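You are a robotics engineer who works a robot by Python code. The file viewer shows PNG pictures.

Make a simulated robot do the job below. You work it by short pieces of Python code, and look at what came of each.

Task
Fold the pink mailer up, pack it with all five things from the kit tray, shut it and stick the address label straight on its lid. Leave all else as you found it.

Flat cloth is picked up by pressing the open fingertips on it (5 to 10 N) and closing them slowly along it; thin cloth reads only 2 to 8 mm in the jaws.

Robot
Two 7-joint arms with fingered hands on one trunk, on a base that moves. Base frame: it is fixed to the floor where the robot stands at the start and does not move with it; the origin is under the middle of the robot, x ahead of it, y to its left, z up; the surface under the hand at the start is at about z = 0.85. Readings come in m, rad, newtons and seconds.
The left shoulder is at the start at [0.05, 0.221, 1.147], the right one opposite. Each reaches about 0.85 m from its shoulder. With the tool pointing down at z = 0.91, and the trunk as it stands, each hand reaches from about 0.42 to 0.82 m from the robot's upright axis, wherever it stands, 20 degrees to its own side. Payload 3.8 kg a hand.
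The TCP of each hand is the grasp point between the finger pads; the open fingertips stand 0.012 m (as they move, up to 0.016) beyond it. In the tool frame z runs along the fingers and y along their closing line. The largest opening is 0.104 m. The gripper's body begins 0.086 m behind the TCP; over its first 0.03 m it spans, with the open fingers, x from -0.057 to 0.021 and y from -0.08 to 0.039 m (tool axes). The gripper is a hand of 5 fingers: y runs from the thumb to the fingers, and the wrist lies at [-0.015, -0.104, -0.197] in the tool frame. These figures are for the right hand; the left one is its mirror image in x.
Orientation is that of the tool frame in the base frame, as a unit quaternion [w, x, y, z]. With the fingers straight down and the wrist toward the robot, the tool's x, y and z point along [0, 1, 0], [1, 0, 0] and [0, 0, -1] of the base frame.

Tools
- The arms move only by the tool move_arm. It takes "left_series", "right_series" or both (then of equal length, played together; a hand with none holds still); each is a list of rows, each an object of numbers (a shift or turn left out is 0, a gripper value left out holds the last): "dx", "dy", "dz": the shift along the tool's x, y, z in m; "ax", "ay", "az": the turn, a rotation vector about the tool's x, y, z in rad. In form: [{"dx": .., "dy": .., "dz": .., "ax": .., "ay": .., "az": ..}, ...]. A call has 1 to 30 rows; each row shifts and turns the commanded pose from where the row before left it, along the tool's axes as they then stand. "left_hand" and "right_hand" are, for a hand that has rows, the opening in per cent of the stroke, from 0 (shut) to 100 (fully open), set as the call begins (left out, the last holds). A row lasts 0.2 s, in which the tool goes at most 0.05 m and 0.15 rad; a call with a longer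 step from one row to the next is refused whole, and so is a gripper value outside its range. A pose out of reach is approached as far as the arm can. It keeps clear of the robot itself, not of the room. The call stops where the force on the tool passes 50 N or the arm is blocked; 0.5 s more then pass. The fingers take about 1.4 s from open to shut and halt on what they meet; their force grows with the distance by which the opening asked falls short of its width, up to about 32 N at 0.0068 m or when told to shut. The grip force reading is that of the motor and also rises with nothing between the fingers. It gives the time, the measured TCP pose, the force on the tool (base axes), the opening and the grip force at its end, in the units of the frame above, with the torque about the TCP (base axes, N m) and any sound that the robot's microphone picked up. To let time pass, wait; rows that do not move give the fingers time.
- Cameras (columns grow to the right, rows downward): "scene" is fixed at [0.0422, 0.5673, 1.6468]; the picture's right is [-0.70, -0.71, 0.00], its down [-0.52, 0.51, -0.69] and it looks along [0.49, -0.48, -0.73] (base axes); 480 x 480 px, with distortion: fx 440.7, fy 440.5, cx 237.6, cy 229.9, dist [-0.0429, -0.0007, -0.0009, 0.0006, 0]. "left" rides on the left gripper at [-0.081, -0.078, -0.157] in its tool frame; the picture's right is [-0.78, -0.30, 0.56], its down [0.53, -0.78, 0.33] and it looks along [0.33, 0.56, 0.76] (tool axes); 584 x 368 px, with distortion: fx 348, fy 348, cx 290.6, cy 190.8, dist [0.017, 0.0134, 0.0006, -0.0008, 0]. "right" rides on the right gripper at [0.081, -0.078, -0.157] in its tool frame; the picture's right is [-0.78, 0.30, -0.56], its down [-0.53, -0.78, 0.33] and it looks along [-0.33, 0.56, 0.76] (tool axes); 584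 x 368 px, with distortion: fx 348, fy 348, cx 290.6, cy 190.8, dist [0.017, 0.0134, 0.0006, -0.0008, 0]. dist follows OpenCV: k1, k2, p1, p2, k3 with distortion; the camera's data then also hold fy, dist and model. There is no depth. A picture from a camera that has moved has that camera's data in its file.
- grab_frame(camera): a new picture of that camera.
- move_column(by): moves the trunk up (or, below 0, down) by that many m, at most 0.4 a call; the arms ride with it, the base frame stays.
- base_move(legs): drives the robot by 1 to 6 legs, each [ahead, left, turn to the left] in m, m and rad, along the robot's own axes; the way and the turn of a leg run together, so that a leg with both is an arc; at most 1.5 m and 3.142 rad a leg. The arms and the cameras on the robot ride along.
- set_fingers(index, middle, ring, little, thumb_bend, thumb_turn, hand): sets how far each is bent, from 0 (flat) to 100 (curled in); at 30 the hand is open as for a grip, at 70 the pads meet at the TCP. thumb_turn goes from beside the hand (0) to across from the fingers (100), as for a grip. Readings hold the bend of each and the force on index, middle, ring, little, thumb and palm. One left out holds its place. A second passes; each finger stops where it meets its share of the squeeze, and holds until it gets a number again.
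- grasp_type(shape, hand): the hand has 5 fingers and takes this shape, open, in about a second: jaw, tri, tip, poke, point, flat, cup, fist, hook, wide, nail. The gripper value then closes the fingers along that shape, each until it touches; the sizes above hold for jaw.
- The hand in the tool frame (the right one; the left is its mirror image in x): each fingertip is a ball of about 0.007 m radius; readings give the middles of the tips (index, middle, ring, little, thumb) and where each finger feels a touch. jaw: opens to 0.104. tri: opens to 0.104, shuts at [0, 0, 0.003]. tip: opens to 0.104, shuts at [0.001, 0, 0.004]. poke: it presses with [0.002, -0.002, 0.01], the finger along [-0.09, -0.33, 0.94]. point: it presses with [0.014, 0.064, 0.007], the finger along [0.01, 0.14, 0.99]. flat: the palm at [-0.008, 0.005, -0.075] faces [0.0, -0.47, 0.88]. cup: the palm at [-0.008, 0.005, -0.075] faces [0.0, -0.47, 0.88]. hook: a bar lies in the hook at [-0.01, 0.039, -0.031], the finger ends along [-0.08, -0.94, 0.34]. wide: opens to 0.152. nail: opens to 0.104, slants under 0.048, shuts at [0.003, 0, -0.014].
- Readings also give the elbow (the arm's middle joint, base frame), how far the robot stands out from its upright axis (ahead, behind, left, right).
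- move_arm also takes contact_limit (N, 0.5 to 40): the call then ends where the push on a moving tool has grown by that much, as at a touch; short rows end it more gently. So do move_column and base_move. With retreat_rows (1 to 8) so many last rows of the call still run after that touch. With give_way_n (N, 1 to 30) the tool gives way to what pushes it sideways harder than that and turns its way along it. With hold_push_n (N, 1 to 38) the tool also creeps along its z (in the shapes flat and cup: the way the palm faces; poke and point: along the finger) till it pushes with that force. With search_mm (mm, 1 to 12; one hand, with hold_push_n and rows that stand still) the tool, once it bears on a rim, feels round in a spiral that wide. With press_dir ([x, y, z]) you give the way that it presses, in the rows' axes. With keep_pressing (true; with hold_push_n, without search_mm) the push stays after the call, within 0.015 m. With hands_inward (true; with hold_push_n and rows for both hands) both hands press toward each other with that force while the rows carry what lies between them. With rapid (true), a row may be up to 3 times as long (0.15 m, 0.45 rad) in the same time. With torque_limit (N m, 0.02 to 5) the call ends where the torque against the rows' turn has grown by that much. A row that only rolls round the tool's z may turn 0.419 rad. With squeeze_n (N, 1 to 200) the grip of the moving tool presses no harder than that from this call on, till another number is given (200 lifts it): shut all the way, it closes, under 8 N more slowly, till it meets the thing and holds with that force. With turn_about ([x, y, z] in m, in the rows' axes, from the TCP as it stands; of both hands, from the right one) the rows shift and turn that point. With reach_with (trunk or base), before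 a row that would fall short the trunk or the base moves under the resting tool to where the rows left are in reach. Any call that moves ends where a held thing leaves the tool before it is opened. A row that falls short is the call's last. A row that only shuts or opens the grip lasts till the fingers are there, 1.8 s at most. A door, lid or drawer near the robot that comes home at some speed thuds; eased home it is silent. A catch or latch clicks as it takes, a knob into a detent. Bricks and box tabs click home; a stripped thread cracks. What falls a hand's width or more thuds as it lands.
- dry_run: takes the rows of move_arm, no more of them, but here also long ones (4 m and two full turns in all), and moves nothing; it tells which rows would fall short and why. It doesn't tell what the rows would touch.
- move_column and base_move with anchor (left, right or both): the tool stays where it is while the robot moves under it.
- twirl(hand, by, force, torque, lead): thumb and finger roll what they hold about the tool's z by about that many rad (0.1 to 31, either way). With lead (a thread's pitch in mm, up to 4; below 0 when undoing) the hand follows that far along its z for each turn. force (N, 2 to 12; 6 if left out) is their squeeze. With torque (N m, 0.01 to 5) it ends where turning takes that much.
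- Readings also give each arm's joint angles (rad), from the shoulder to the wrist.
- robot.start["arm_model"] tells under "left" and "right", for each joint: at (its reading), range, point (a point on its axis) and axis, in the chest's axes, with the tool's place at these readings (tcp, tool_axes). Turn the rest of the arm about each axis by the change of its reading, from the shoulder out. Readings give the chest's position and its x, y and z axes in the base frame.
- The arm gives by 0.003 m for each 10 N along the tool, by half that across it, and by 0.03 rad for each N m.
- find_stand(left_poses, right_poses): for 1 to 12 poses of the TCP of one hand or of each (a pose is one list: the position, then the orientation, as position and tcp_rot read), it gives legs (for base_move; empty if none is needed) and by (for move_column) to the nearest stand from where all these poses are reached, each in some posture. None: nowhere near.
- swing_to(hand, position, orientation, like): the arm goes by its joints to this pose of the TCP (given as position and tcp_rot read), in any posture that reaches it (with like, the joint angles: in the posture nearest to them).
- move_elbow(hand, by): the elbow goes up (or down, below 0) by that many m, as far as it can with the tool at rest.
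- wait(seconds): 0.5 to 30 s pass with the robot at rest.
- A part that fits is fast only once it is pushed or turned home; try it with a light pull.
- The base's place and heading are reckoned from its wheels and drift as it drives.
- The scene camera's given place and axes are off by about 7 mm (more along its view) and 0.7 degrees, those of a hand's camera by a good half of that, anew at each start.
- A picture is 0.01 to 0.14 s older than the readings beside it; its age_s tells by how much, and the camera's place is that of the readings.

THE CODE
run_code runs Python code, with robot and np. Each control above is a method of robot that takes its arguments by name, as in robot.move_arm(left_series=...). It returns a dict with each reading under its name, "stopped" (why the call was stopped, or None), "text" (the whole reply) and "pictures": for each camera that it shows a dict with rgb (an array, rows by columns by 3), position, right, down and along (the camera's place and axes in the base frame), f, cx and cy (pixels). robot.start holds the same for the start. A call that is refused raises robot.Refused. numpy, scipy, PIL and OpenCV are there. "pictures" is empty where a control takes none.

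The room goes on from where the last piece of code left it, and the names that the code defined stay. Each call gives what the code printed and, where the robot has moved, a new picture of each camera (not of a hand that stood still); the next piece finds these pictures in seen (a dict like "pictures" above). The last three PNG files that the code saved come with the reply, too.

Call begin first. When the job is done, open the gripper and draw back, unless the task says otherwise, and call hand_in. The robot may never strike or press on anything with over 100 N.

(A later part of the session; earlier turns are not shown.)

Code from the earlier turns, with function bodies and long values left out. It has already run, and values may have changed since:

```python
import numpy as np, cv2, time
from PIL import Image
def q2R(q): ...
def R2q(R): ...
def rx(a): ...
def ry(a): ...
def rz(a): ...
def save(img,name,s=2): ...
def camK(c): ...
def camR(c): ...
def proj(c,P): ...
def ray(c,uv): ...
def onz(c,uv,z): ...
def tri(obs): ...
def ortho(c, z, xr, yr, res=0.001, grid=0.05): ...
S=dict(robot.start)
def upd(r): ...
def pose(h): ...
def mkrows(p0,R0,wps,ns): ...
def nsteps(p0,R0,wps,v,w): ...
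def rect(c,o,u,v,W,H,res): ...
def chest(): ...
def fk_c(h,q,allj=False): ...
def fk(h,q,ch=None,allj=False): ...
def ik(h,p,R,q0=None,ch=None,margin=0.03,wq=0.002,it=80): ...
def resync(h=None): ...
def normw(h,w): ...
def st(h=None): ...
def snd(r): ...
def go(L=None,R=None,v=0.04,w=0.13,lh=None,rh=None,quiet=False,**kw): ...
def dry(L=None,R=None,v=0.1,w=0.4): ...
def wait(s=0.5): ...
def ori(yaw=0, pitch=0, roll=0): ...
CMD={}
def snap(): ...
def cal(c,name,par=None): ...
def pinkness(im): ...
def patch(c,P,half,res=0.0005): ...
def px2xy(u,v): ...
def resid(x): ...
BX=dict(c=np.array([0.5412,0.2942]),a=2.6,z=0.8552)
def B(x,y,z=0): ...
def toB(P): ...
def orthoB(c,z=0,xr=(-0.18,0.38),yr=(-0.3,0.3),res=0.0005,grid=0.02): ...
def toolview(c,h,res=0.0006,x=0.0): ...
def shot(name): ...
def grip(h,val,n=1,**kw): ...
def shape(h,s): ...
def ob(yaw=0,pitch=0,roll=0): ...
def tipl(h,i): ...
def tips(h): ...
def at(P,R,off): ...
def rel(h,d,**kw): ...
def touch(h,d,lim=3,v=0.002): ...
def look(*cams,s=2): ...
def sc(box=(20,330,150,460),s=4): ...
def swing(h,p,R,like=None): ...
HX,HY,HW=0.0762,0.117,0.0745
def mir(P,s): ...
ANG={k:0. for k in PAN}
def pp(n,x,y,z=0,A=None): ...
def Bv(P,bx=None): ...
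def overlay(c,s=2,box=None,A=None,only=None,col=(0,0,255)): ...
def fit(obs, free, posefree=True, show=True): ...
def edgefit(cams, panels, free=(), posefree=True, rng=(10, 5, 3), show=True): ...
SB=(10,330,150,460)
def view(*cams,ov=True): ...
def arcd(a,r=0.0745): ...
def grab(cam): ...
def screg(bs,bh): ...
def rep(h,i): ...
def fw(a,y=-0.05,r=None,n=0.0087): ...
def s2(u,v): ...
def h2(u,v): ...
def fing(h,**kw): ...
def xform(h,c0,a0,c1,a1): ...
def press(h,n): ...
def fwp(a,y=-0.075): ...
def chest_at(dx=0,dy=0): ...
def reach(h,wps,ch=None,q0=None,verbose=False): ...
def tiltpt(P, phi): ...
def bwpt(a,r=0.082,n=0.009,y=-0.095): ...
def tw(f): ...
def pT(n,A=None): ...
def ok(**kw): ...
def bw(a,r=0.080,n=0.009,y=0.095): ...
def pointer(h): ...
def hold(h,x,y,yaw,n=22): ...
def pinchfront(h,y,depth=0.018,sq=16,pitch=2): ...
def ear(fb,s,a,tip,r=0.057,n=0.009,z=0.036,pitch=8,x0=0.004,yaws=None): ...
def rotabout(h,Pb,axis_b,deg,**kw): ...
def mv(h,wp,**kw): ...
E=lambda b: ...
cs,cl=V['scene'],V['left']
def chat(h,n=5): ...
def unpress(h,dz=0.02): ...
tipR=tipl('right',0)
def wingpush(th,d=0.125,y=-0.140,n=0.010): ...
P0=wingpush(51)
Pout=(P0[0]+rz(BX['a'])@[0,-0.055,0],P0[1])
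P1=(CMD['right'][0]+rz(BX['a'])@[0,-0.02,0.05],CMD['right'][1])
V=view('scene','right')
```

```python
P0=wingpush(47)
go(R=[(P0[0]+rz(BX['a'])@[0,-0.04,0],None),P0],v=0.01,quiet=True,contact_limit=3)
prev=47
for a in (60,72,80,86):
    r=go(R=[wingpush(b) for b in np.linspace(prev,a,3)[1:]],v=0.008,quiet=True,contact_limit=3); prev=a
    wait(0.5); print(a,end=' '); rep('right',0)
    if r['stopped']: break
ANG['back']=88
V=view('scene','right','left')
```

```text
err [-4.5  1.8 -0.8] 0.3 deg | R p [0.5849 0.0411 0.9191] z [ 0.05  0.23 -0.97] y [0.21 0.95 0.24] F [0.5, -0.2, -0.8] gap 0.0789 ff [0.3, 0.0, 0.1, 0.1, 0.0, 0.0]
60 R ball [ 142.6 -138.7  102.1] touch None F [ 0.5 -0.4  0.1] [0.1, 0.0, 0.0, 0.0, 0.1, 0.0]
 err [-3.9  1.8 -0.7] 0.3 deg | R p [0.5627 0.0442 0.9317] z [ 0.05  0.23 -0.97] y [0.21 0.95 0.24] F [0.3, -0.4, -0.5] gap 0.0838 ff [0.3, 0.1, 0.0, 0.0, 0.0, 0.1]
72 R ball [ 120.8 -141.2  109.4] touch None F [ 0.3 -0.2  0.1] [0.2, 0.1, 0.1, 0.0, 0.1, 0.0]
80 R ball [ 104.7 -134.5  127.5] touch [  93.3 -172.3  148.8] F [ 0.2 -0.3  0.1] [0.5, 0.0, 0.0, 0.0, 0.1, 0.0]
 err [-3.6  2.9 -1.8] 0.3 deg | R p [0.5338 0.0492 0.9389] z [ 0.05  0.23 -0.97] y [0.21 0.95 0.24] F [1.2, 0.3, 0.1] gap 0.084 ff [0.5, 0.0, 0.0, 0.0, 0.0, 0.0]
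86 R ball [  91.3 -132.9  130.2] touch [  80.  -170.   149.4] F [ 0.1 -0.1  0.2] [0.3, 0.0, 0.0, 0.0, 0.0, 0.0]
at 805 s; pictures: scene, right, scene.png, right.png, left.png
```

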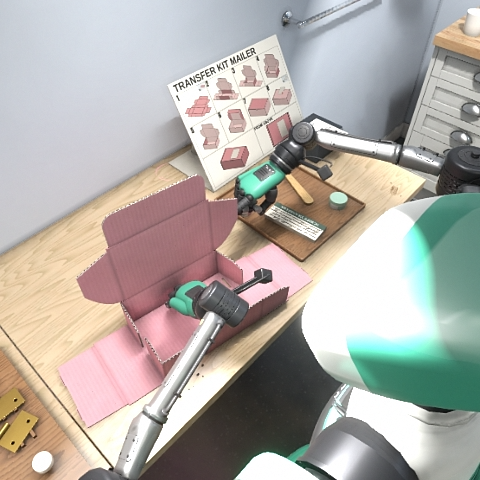

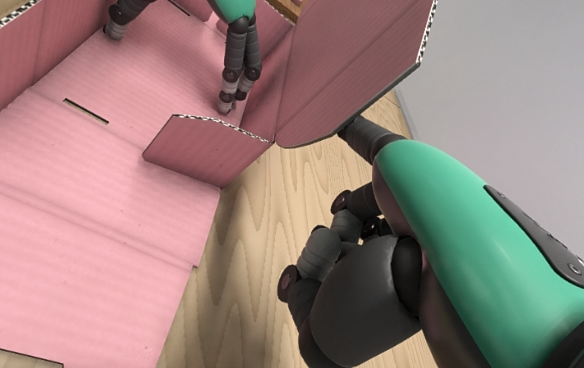

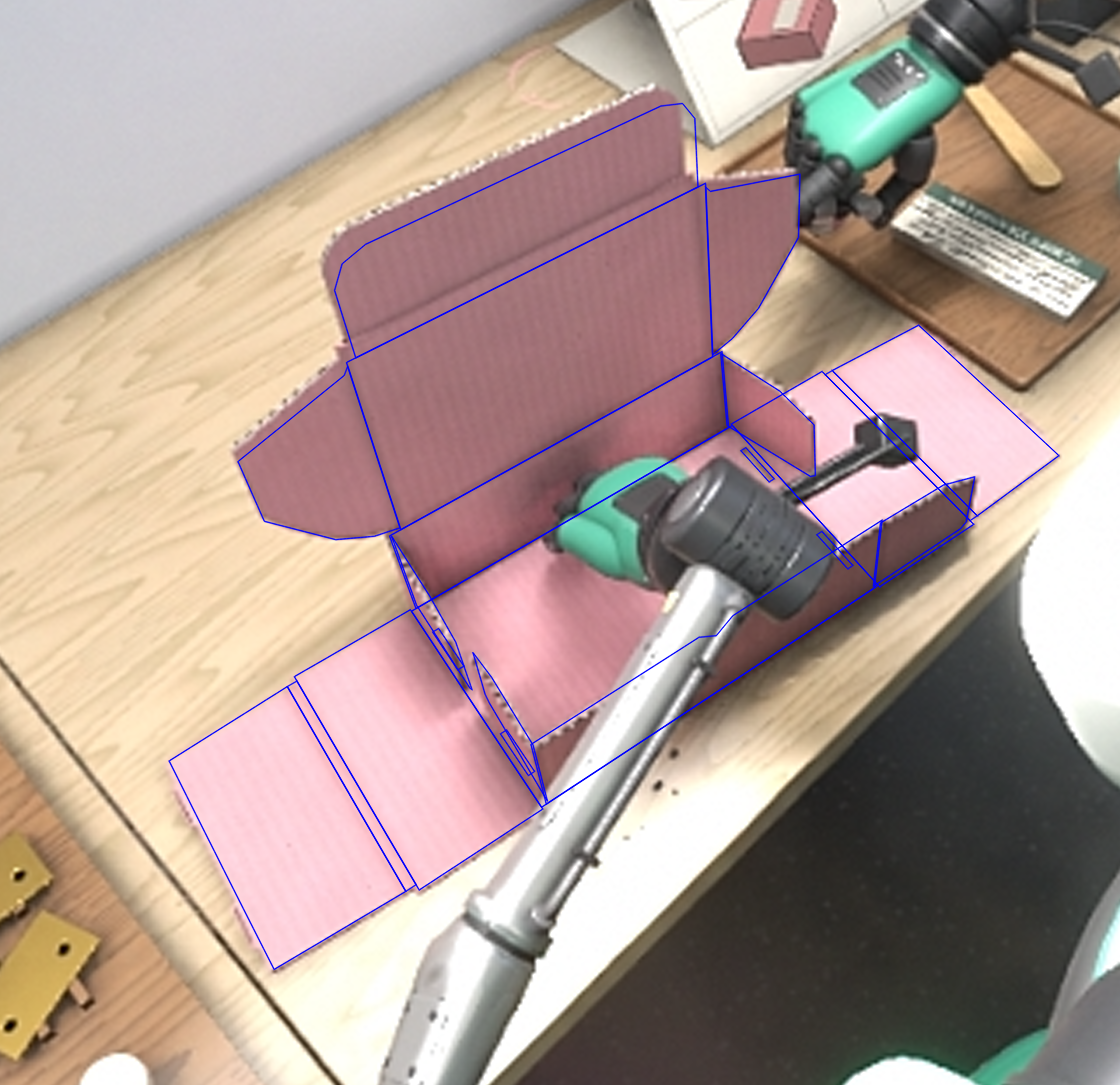

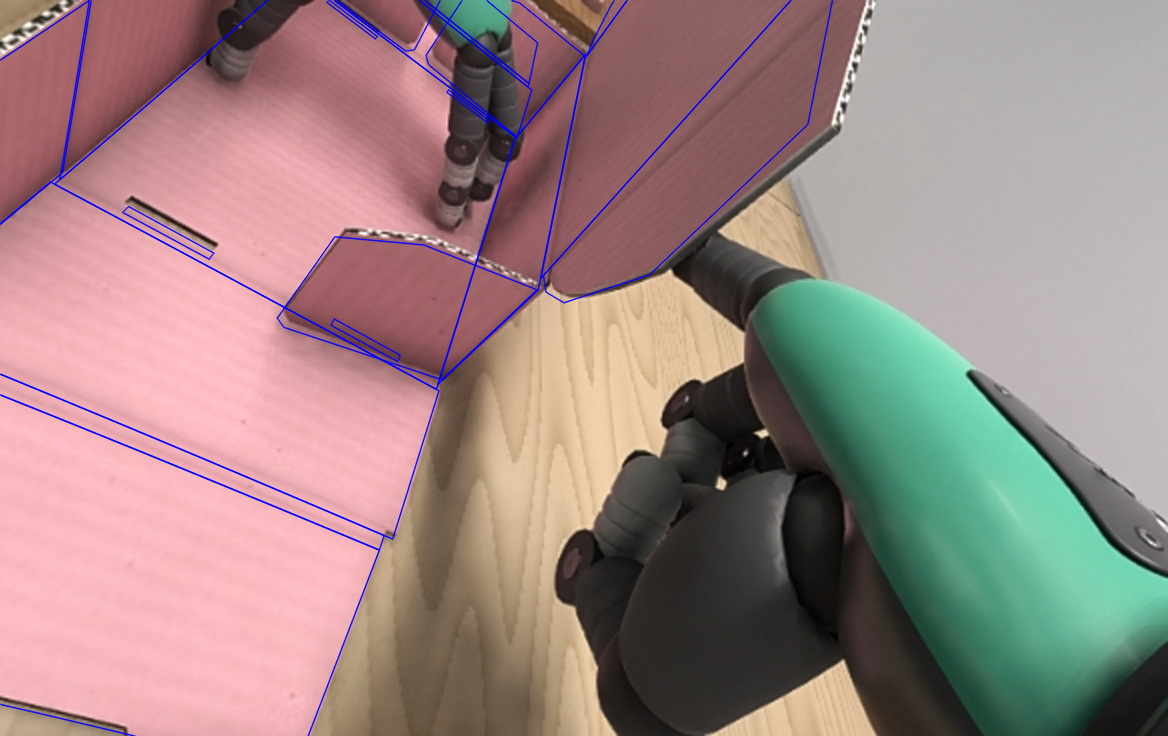

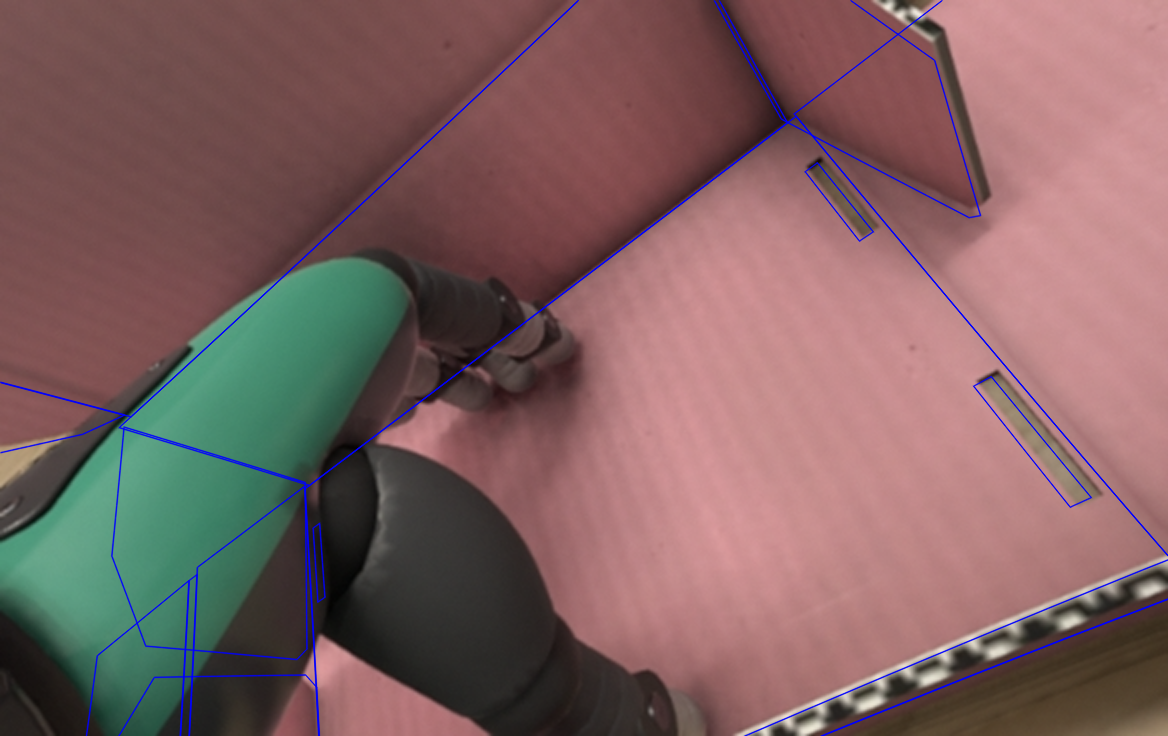

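```python
r=go(R=[wingpush(b) for b in (89,92,94)],v=0.004,quiet=True,contact_limit=2); wait(0.5); rep('right',0)
go(R=[wingpush(b) for b in (88,80,70)],v=0.006,quiet=True); wait(0.5); rep('right',0)
ANG['back']=82; ANG['lid']=2
V=view('scene','right')
```

```text
err [-3.7  1.1 -1.8] 0.3 deg | R p [0.5164 0.0497 0.9402] z [ 0.05  0.23 -0.97] y [0.21 0.95 0.24] F [0.9, -0.9, 0.2] gap 0.086 ff [0.8, 0.1, 0.1, 0.0, 0.0, 0.0]
R ball [  75.7 -132.2  134. ] touch [  62.8 -171.4  151.2] F [ 0.6  0.  -0.5] [0.8, 0.0, 0.1, 0.0, 0.0, 0.0]
 err [-4.3  1.5 -0.7] 0.3 deg | R p [0.5662 0.0434 0.93  ] z [ 0.05  0.23 -0.97] y [0.21 0.95 0.24] F [-0.3, 0.0, -0.1] gap 0.0897 ff [0.1, 0.0, 0.0, 0.1, 0.1, 0.0]
R ball [ 124.5 -131.4  133.2] touch None F [ 0.3 -0.5 -0.1] [0.1, 0.1, 0.0, 0.0, 0.0, 0.0]
at 814 s; pictures: scene, right, scene.png, right.png
```

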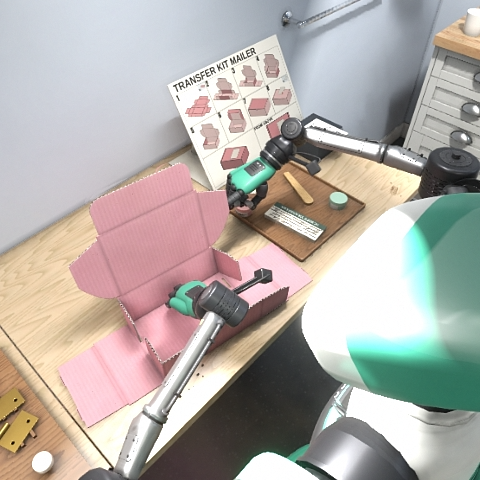

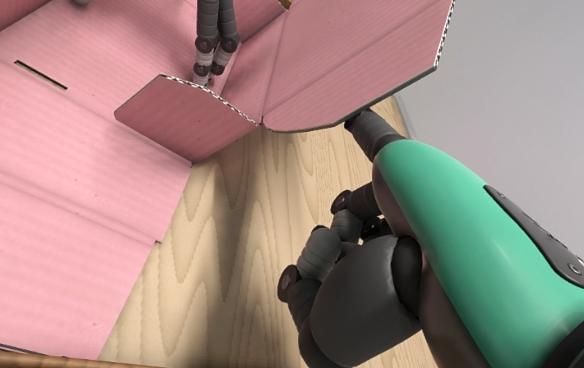

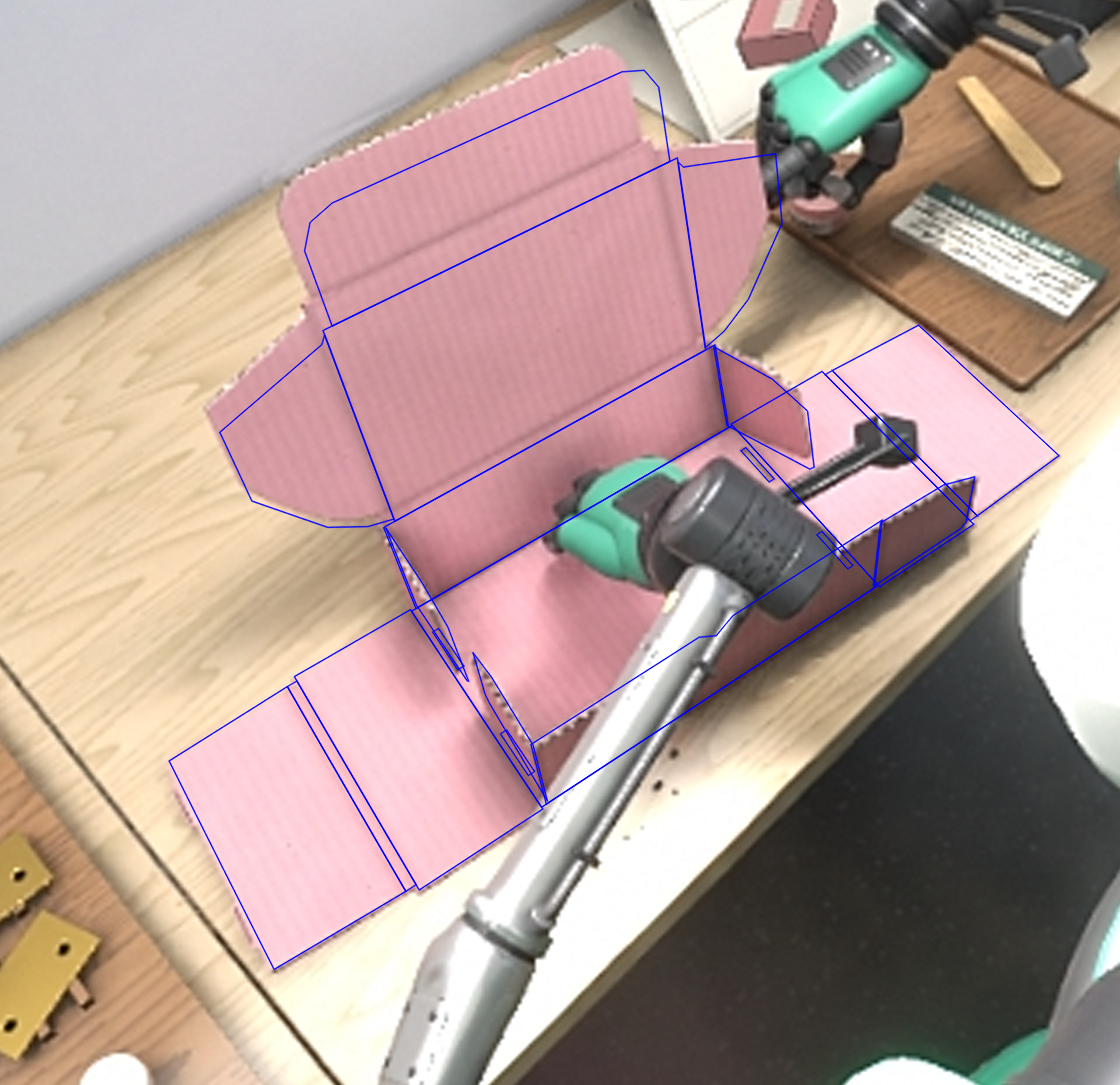

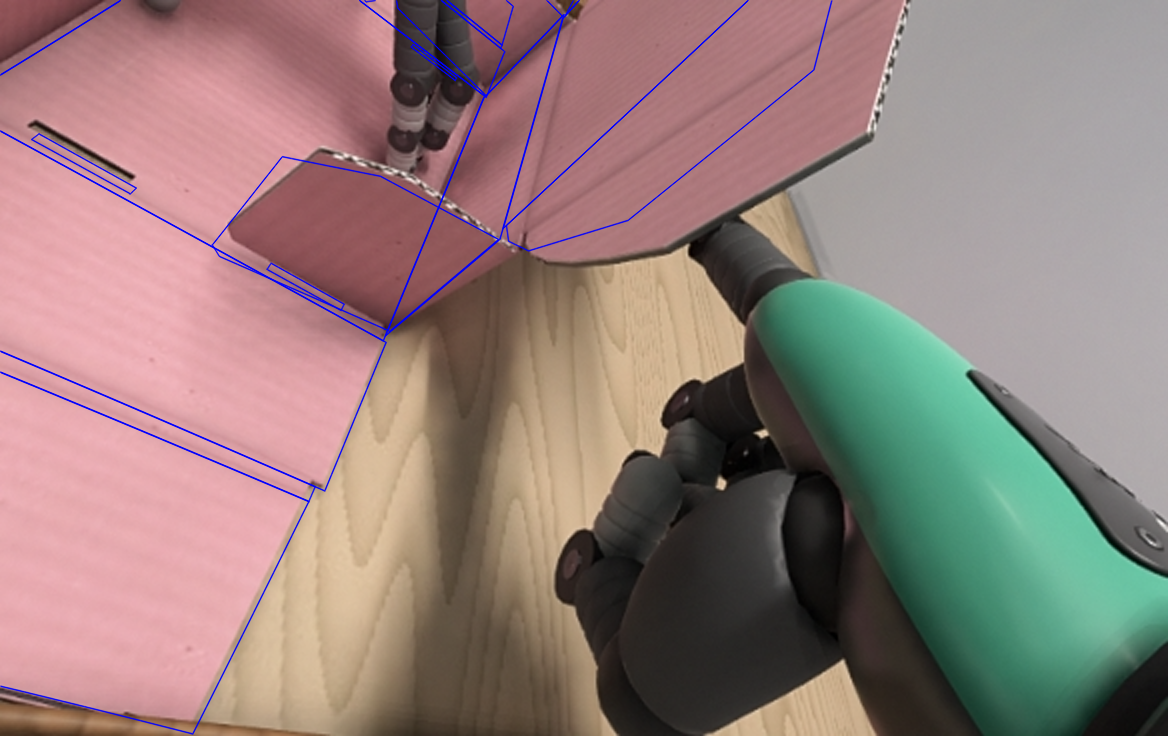

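```python
ANG['back']=75
go(R=[wingpush(62)],v=0.006,quiet=True)
rel('right',[0,-0.07,0],v=0.02,quiet=True)
c=grab('scene'); Image.fromarray(overlay(c,3.5,SB)).save('s1.png')
def earF(s,a,tip,r=0.052,z=0.034):
    aa=np.radians(min(a,90)); n=0.009; x0=0.005
    x=-(HX+x0-r*np.sin(aa)+n*np.cos(aa)); y=0.113+r*np.cos(aa)+n*np.sin(aa)
    if a>90: d=np.radians(a-90); y=0.113-r*np.tan(d)+n/np.cos(d)
    return at(B(x,s*y,z),ob(-s*np.interp(a,[0,70],[74,88]),8),tip)
P0=earF(-1,-10,tipR,r=0.056)
Pout=(P0[0]+rz(BX['a'])@[-0.003,-0.04,0.0],P0[1]); Pup=(Pout[0]+[0,0,0.07],P0[1])
mid=(CMD['right'][0]+rz(BX['a'])@[-0.12,-0.01,0.02],CMD['right'][1])
ok(R=[mid,Pup,Pout,P0,earF(-1,45,tipR),earF(-1,120,tipR)])
go(R=[mid,Pup,Pout],v=0.03,quiet=True)
V=view('scene','right')
```

```text
err [-3.9  2.1 -0.3] 0.3 deg | R p [0.5819 0.0419 0.922 ] z [ 0.05  0.23 -0.97] y [0.21 0.95 0.24] F [0.3, -0.1, -0.1] gap 0.0897 ff [0.1, 0.1, 0.1, 0.1, 0.0, 0.0]
 err [-5.2  2.1 -0.7] 0.2 deg | R p [ 0.5712 -0.0275  0.9216] z [ 0.05  0.23 -0.97] y [0.21 0.95 0.24] F [0.3, -0.5, -0.8] gap 0.0897 ff [0.0, 0.0, 0.1, 0.1, 0.1, 0.0]
 err [-3.5  1.1 -2.2] 0.2 deg | R p [0.3123 0.0077 0.8572] z [ 0.05  0.13 -0.99] y [0.4  0.91 0.14] F [0.0, -0.4, 0.6] gap 0.0897 ff [0.0, 0.1, 0.0, 0.0, 0.0, 0.0]
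at 823 s; pictures: scene, right, s1.png, scene.png, right.png
```

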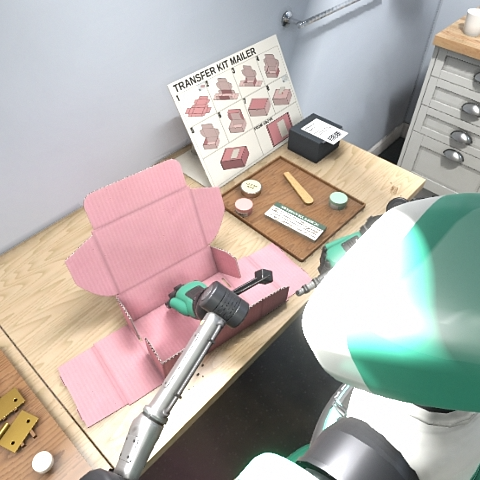

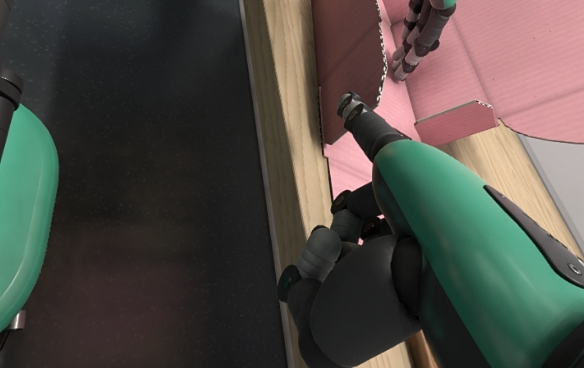

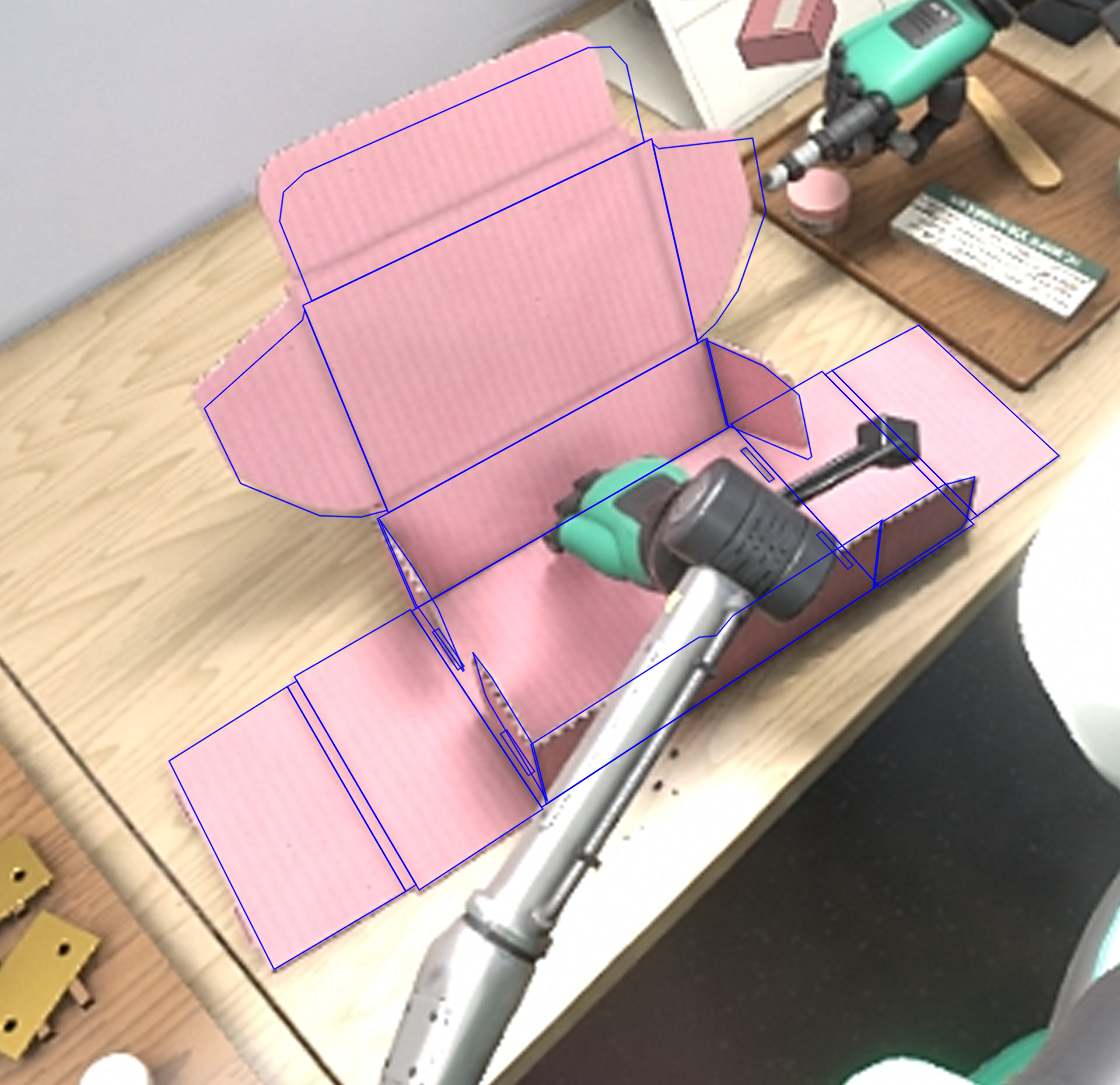

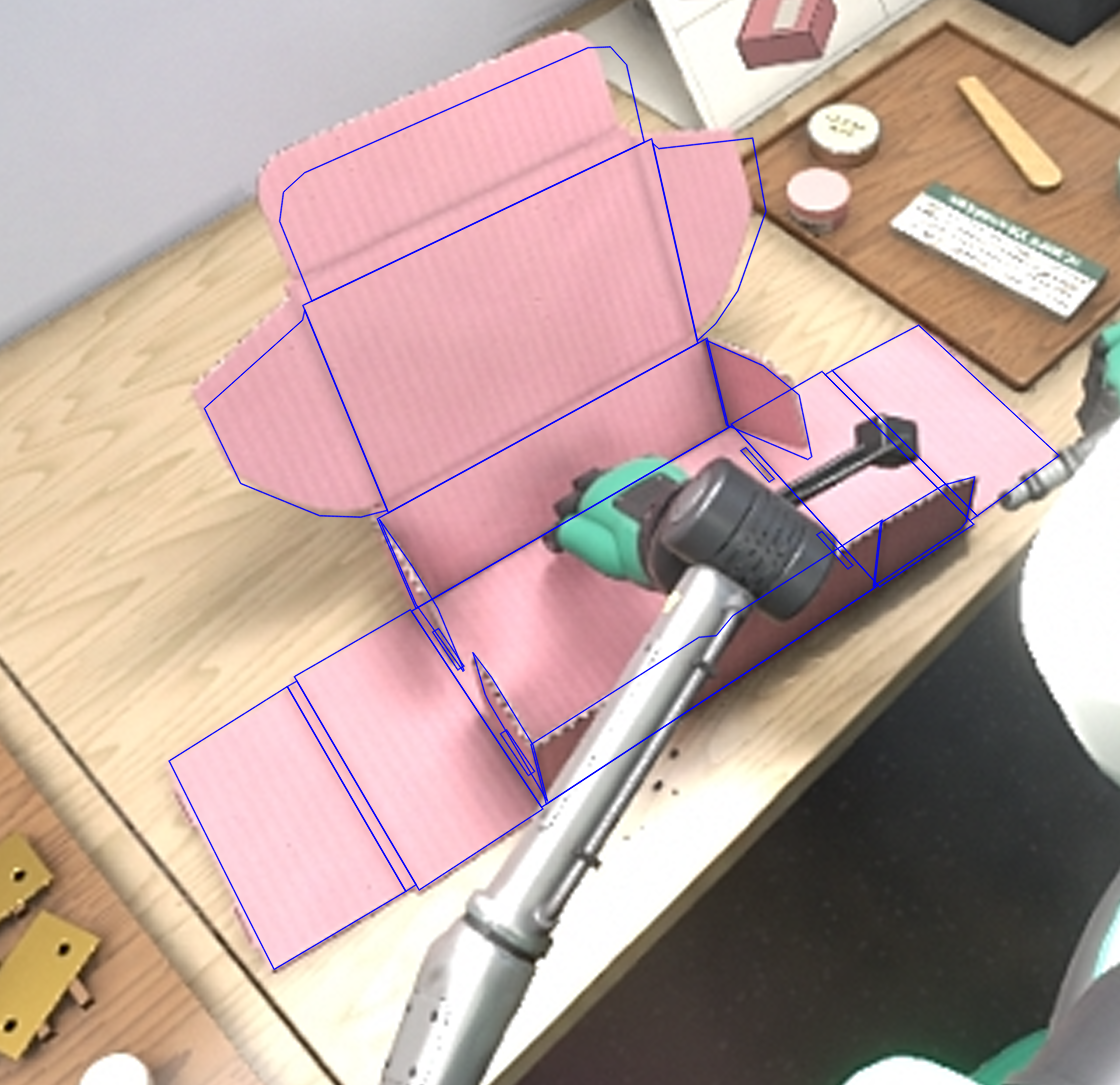

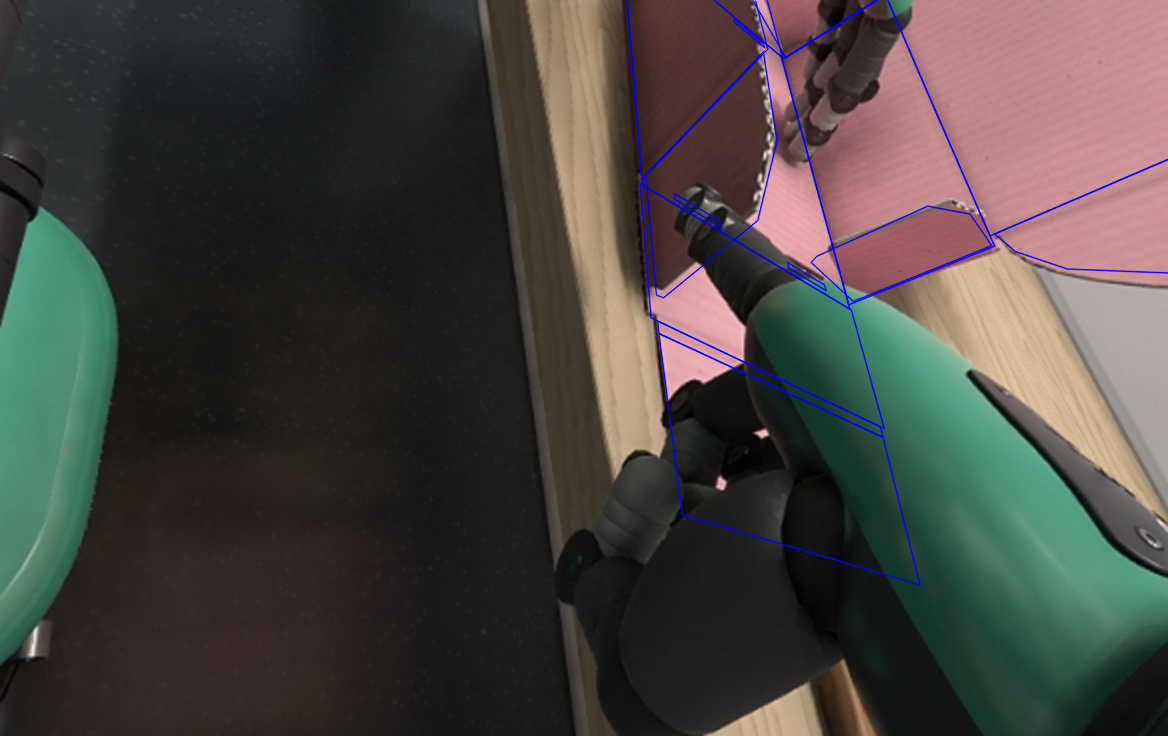

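```python
ANG['back']=69
rel('right',[0,-0.01,0.09],quiet=True)
shape('right','jaw'); wait(0.5); shape('right','poke'); wait(1.0); print(S['right_fingertips'],S['right_bend'])
tipK=tipl('right',0)
def earF(s,a,tip,r=0.054,z=0.032,pitch=35):
    aa=np.radians(min(a,90)); n=0.008; x0=0.004
    x=-(HX+x0-r*np.sin(aa)+n*np.cos(aa)); y=0.113+r*np.cos(aa)+n*np.sin(aa)
    if a>90: d=np.radians(a-90); y=0.113-r*np.tan(d)+n/np.cos(d)
    return at(B(x,s*y,z),ob(-s*np.interp(a,[0,70],[66,85]),pitch),tip)
P0=earF(-1,-14,tipK)
Pout=(P0[0]+rz(BX['a'])@[-0.003,-0.04,0.0],P0[1]); Pup=(Pout[0]+[0,0,0.07],P0[1])
ok(R=[Pup,Pout,P0,earF(-1,45,tipK),earF(-1,90,tipK),earF(-1,125,tipK)])
go(R=[Pup,Pout],v=0.03,quiet=True); go(R=P0,v=0.01,contact_limit=2)
V=view('scene','right')
```

```text
err [-6.6  2.4  1.8] 0.4 deg | R p [ 0.3079 -0.001   0.9512] z [ 0.06  0.12 -0.99] y [0.4  0.91 0.14] F [-0.4, 0.2, 0.4] gap 0.0897 ff [0.0, 0.0, 0.0, 0.0, 0.0, 0.0]
[[0.0013, 0.0008, 0.0031], [-0.0087, -0.0047, -0.0472], [-0.0249, -0.0068, -0.0552], [-0.0368, -0.0091, -0.0623], [0.0058, -0.0029, -0.0409]] [71.0, 93.0, 95.0, 96.0, 100.0, 100.0]
Traceback (most recent call last):
  File "code102", line 12, in <module>
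    ok(R=[Pup,Pout,P0,earF(-1,45,tipK),earF(-1,90,tipK),earF(-1,125,tipK)])
    ~~^^^^^^^^^^^^^^^^^^^^^^^^^^^^^^^^^^^^^^^^^^^^^^^^^^^^^^^^^^^^^^^^^^^^^
  File "code65", line 10, in ok
    if 'every row is in reach' not in r['text']: raise RuntimeError(r['text'][:400])
                                                 ^^^^^^^^^^^^^^^^^^^^^^^^^^^^^^^^^^^
RuntimeError: right hand would fall short: row 5, 6, 7 (row 5: joint 3, 5 at its end (1 is at the shoulder); short by 0.01 m and 0.035 rad; another posture of the arm reaches the last pose; with reach_with the robot looks for a place from which the rows are in reach)
right fingertips at the last pose, as now bent (base frame): [[0.428, 0.2, 0.884], [0.431, 0.166, 0.922], [0.445, 0.155, 0.927], [0.456, 0.147, 0.
at 831 s; pictures: scene, right
```

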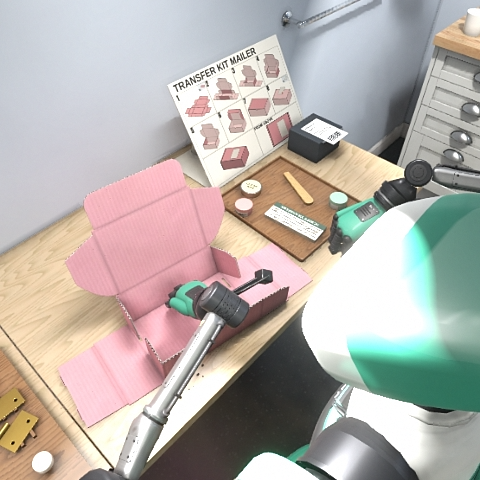

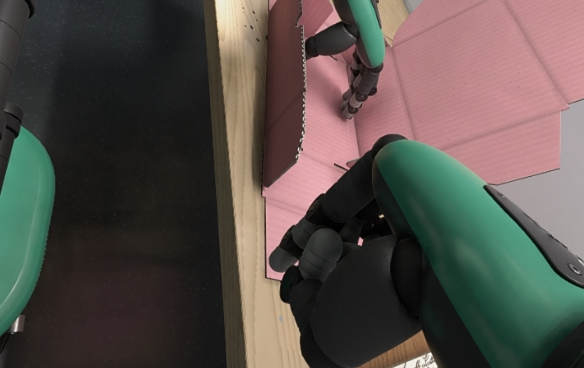

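```python
print(S['right_joint angles']); print([(j['range']) for j in robot.start['arm_model']['right']['joints']] if 'joints' in robot.start['arm_model']['right'] else robot.start['arm_model']['right'].keys())
def earF(s,a,tip,r=0.054,z=0.032,pitch=35,y0=66):
    aa=np.radians(min(a,90)); n=0.008; x0=0.004
    x=-(HX+x0-r*np.sin(aa)+n*np.cos(aa)); y=0.113+r*np.cos(aa)+n*np.sin(aa)
    if a>90: d=np.radians(a-90); y=0.113-r*np.tan(d)+n/np.cos(d)
    return at(B(x,s*y,z),ob(-s*np.interp(a,[0,70],[y0,85]),pitch),tip)
def isok(**kw):
    try: ok(**kw); return 'ok'
    except RuntimeError as e: return str(e)[17:130]
for y0,pt in ((80,35),(88,35),(75,25),(85,25),(66,20)):
    P0=earF(-1,-14,tipK,pitch=pt,y0=y0)
    Pout=(P0[0]+rz(BX['a'])@[-0.003,-0.03,0.0],P0[1]); Pup=(Pout[0]+[0,0,0.07],P0[1])
    print(y0,pt,isok(R=[Pup,Pout,P0]+[earF(-1,a,tipK,pitch=pt,y0=y0) for a in (45,90,125)]))
```

```text
[1.48, 2.079, -1.424, 2.403, 2.265, -0.951, -1.051]
dict_keys(['at', 'range', 'point', 'axis', 'slides', 'tcp', 'tool_axes'])
80 35 fall short: row 5, 6, 7 (row 5: joint 3, 5 at its end (1 is at the shoulder); short by 0.02 m and 0.017 rad; anot
88 35 ok
75 25 ok
85 25 ok
66 20 fall short: row 2, 3 (row 2: joint 4 at its end (1 is at the shoulder); short by 0.041 m and 0.105 rad; another p
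at 833 s; pictures: scene
```

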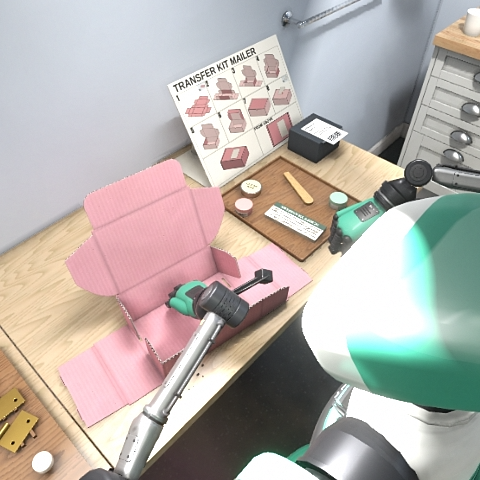

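```python
E=lambda a: earF(-1,a,tipK,pitch=28,y0=85)
P0=E(-14); Pout=(P0[0]+rz(BX['a'])@[-0.003,-0.03,0.0],P0[1]); Pup=(Pout[0]+[0,0,0.07],P0[1])
ok(R=[Pup,Pout,P0]+[E(a) for a in (45,90,125)])
go(R=[Pup,Pout],v=0.03,quiet=True); r=go(R=P0,v=0.01,contact_limit=2); assert not r['stopped']
prev=-14
for a in (15,45,80,105):
    r=go(R=[E(b) for b in np.linspace(prev,a,4)[1:]],v=0.008,quiet=True,contact_limit=4); prev=a
    wait(0.5); print(a,end=' '); rep('right',0)
    if r['stopped']: break
ANG['efR']=prev; ANG['front']=85
V=view('scene','right','left')
```

```text
err [-4.3  0.1 -0.7] 0.3 deg | R p [0.344  0.1286 0.8862] z [ 0.1   0.45 -0.89] y [0.19 0.86 0.47] F [0.2, 0.6, -0.7] gap 0.0 ff [0.1, 0.0, 0.1, 0.1, 0.0, 0.1]
15 R ball [ -76.9 -167.    31.8] touch None F [-1.   0.4  1.7] [0.0, 2.5, 0.1, 0.1, 0.0, 0.0]
45 R ball [ -51.2 -158.6   33. ] touch [ -46.6 -154.4   29.7] F [-0.3 -1.6  1.7] [1.2, 2.5, 0.0, 0.1, 0.0, 0.0]
80 R ball [ -32.6 -126.7   33.9] touch [ -34.5 -120.1   36.2] F [-0.6 -1.  -0.1] [1.1, 0.0, 0.1, 0.1, 0.0, 0.0]
 err [-4.2 -0.5  0.6] 0.4 deg | R p [0.4258 0.1742 0.8875] z [ 0.1   0.45 -0.89] y [0.19 0.86 0.47] F [-0.5, -0.5, -0.6] gap 0.0 ff [0.8, 0.0, 0.0, 0.0, 0.0, 0.0]
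105 R ball [ -31.3 -107.3   31.9] touch [ -33.8 -100.9   35. ] F [ 0.3 -0.6 -0.1] [1.0, 0.1, 0.0, 0.1, 0.0, 0.1]
at 851 s; pictures: scene, right, scene.png, right.png, left.png
```

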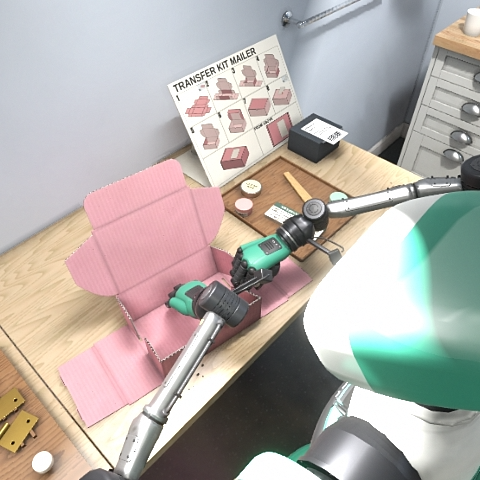

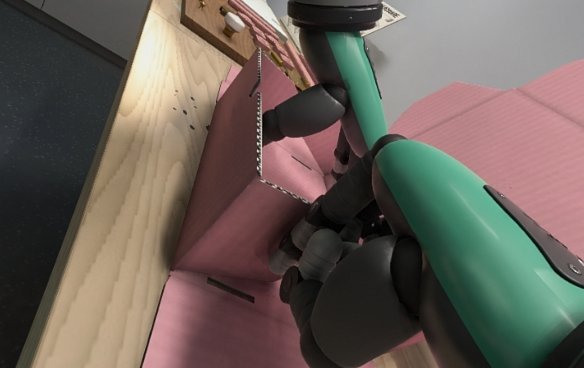

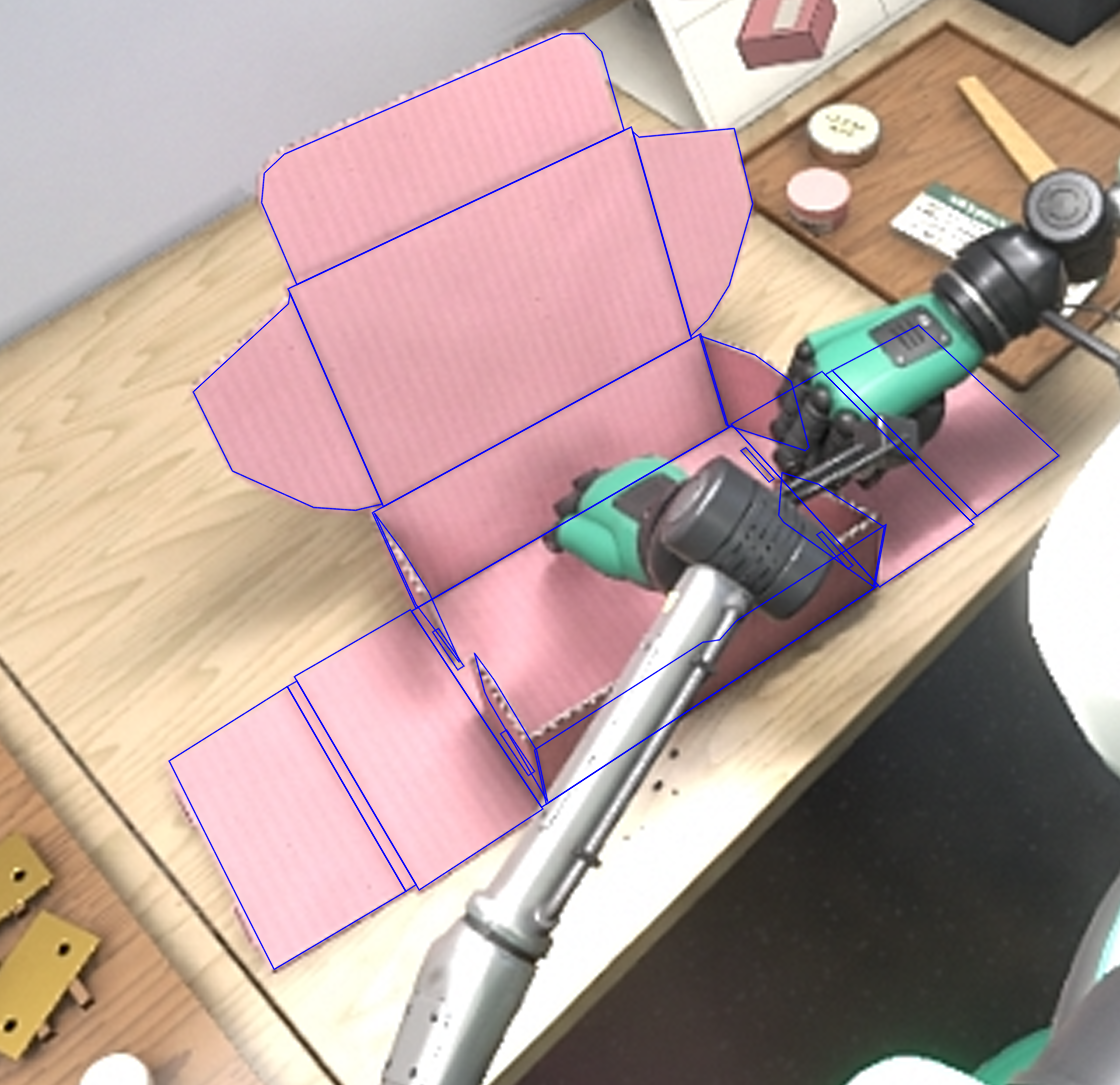

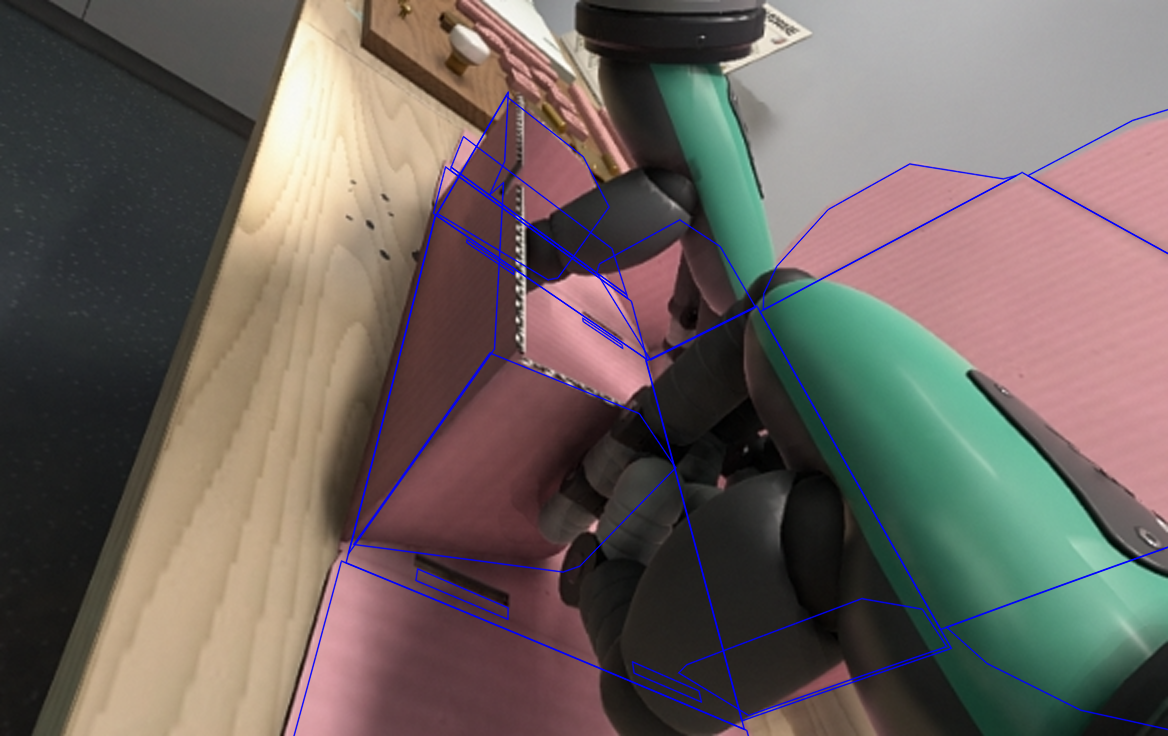

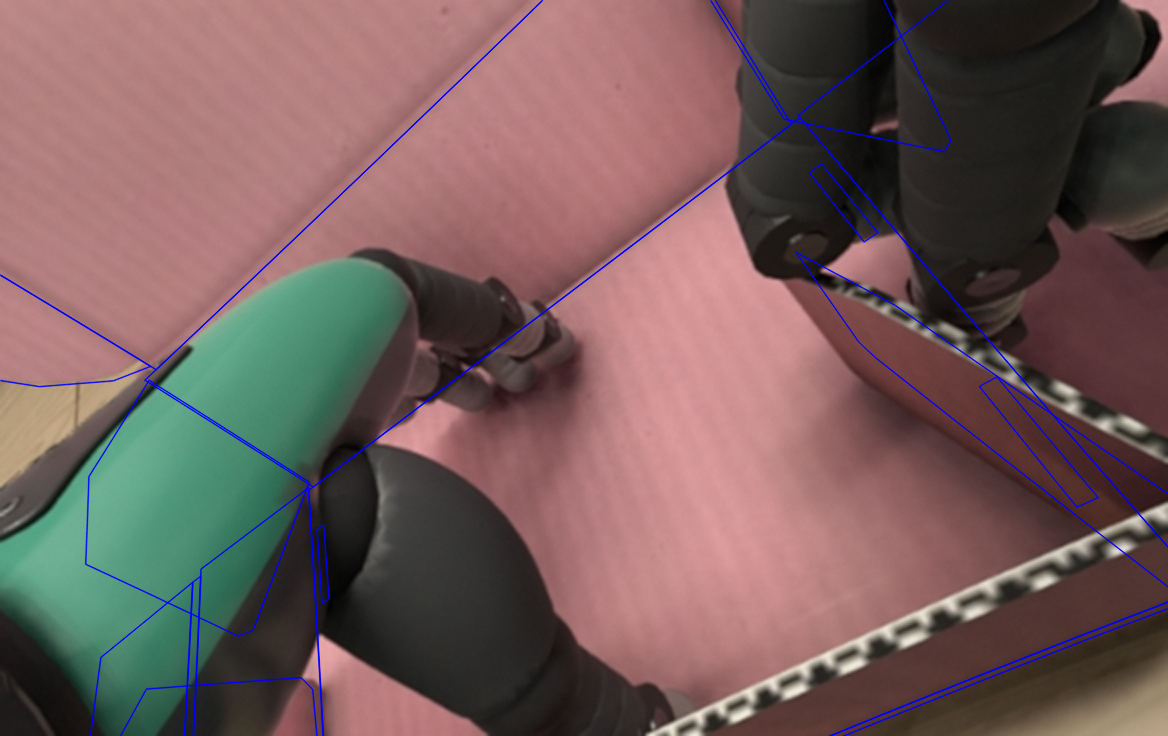

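```python
for a in (116,124):
    r=go(R=[E(b) for b in np.linspace(prev,a,3)[1:]],v=0.006,quiet=True,contact_limit=3); prev=a
    wait(0.5); print(a,end=' '); rep('right',0)
    if r['stopped']: break
ANG['efR']=prev; ANG['front']=89
c1=grab('left'); Image.fromarray(overlay(c1,2)).save('max.png')
go(R=[E(b) for b in (110,90,70)],v=0.012,quiet=True)
rel('right',[0,-0.04,0.06],quiet=True)
ANG['efR']=88
V=view('scene','left')
```

```text
err [-4.1 -0.6 -0.3] 0.4 deg | R p [0.4274 0.1852 0.8866] z [ 0.1   0.45 -0.89] y [0.19 0.86 0.47] F [0.3, -1.8, 0.5] gap 0.0 ff [1.1, 0.0, 0.0, 0.1, 0.1, 0.1]
116 R ball [-30.9 -96.6  31.8] touch [-34.3 -91.   51.1] F [ 0.8 -1.1 -0.4] [0.9, 0.1, 0.0, 0.0, 0.1, 0.1]
124 R ball [-31.8 -93.9  31.1] touch [-38.2 -87.   68.3] F [ 0.7 -0.6 -0.4] [1.0, 0.1, 0.0, 0.0, 0.0, 0.0]
 err [-3.8  1.9  1.3] 0.4 deg | R p [0.4106 0.1058 0.9482] z [ 0.1   0.45 -0.89] y [0.19 0.87 0.46] F [0.6, -0.9, -0.3] gap 0.0 ff [0.0, 0.0, 0.0, 0.0, 0.0, 0.0]
at 862 s; pictures: scene, right, max.png, scene.png, left.png
```

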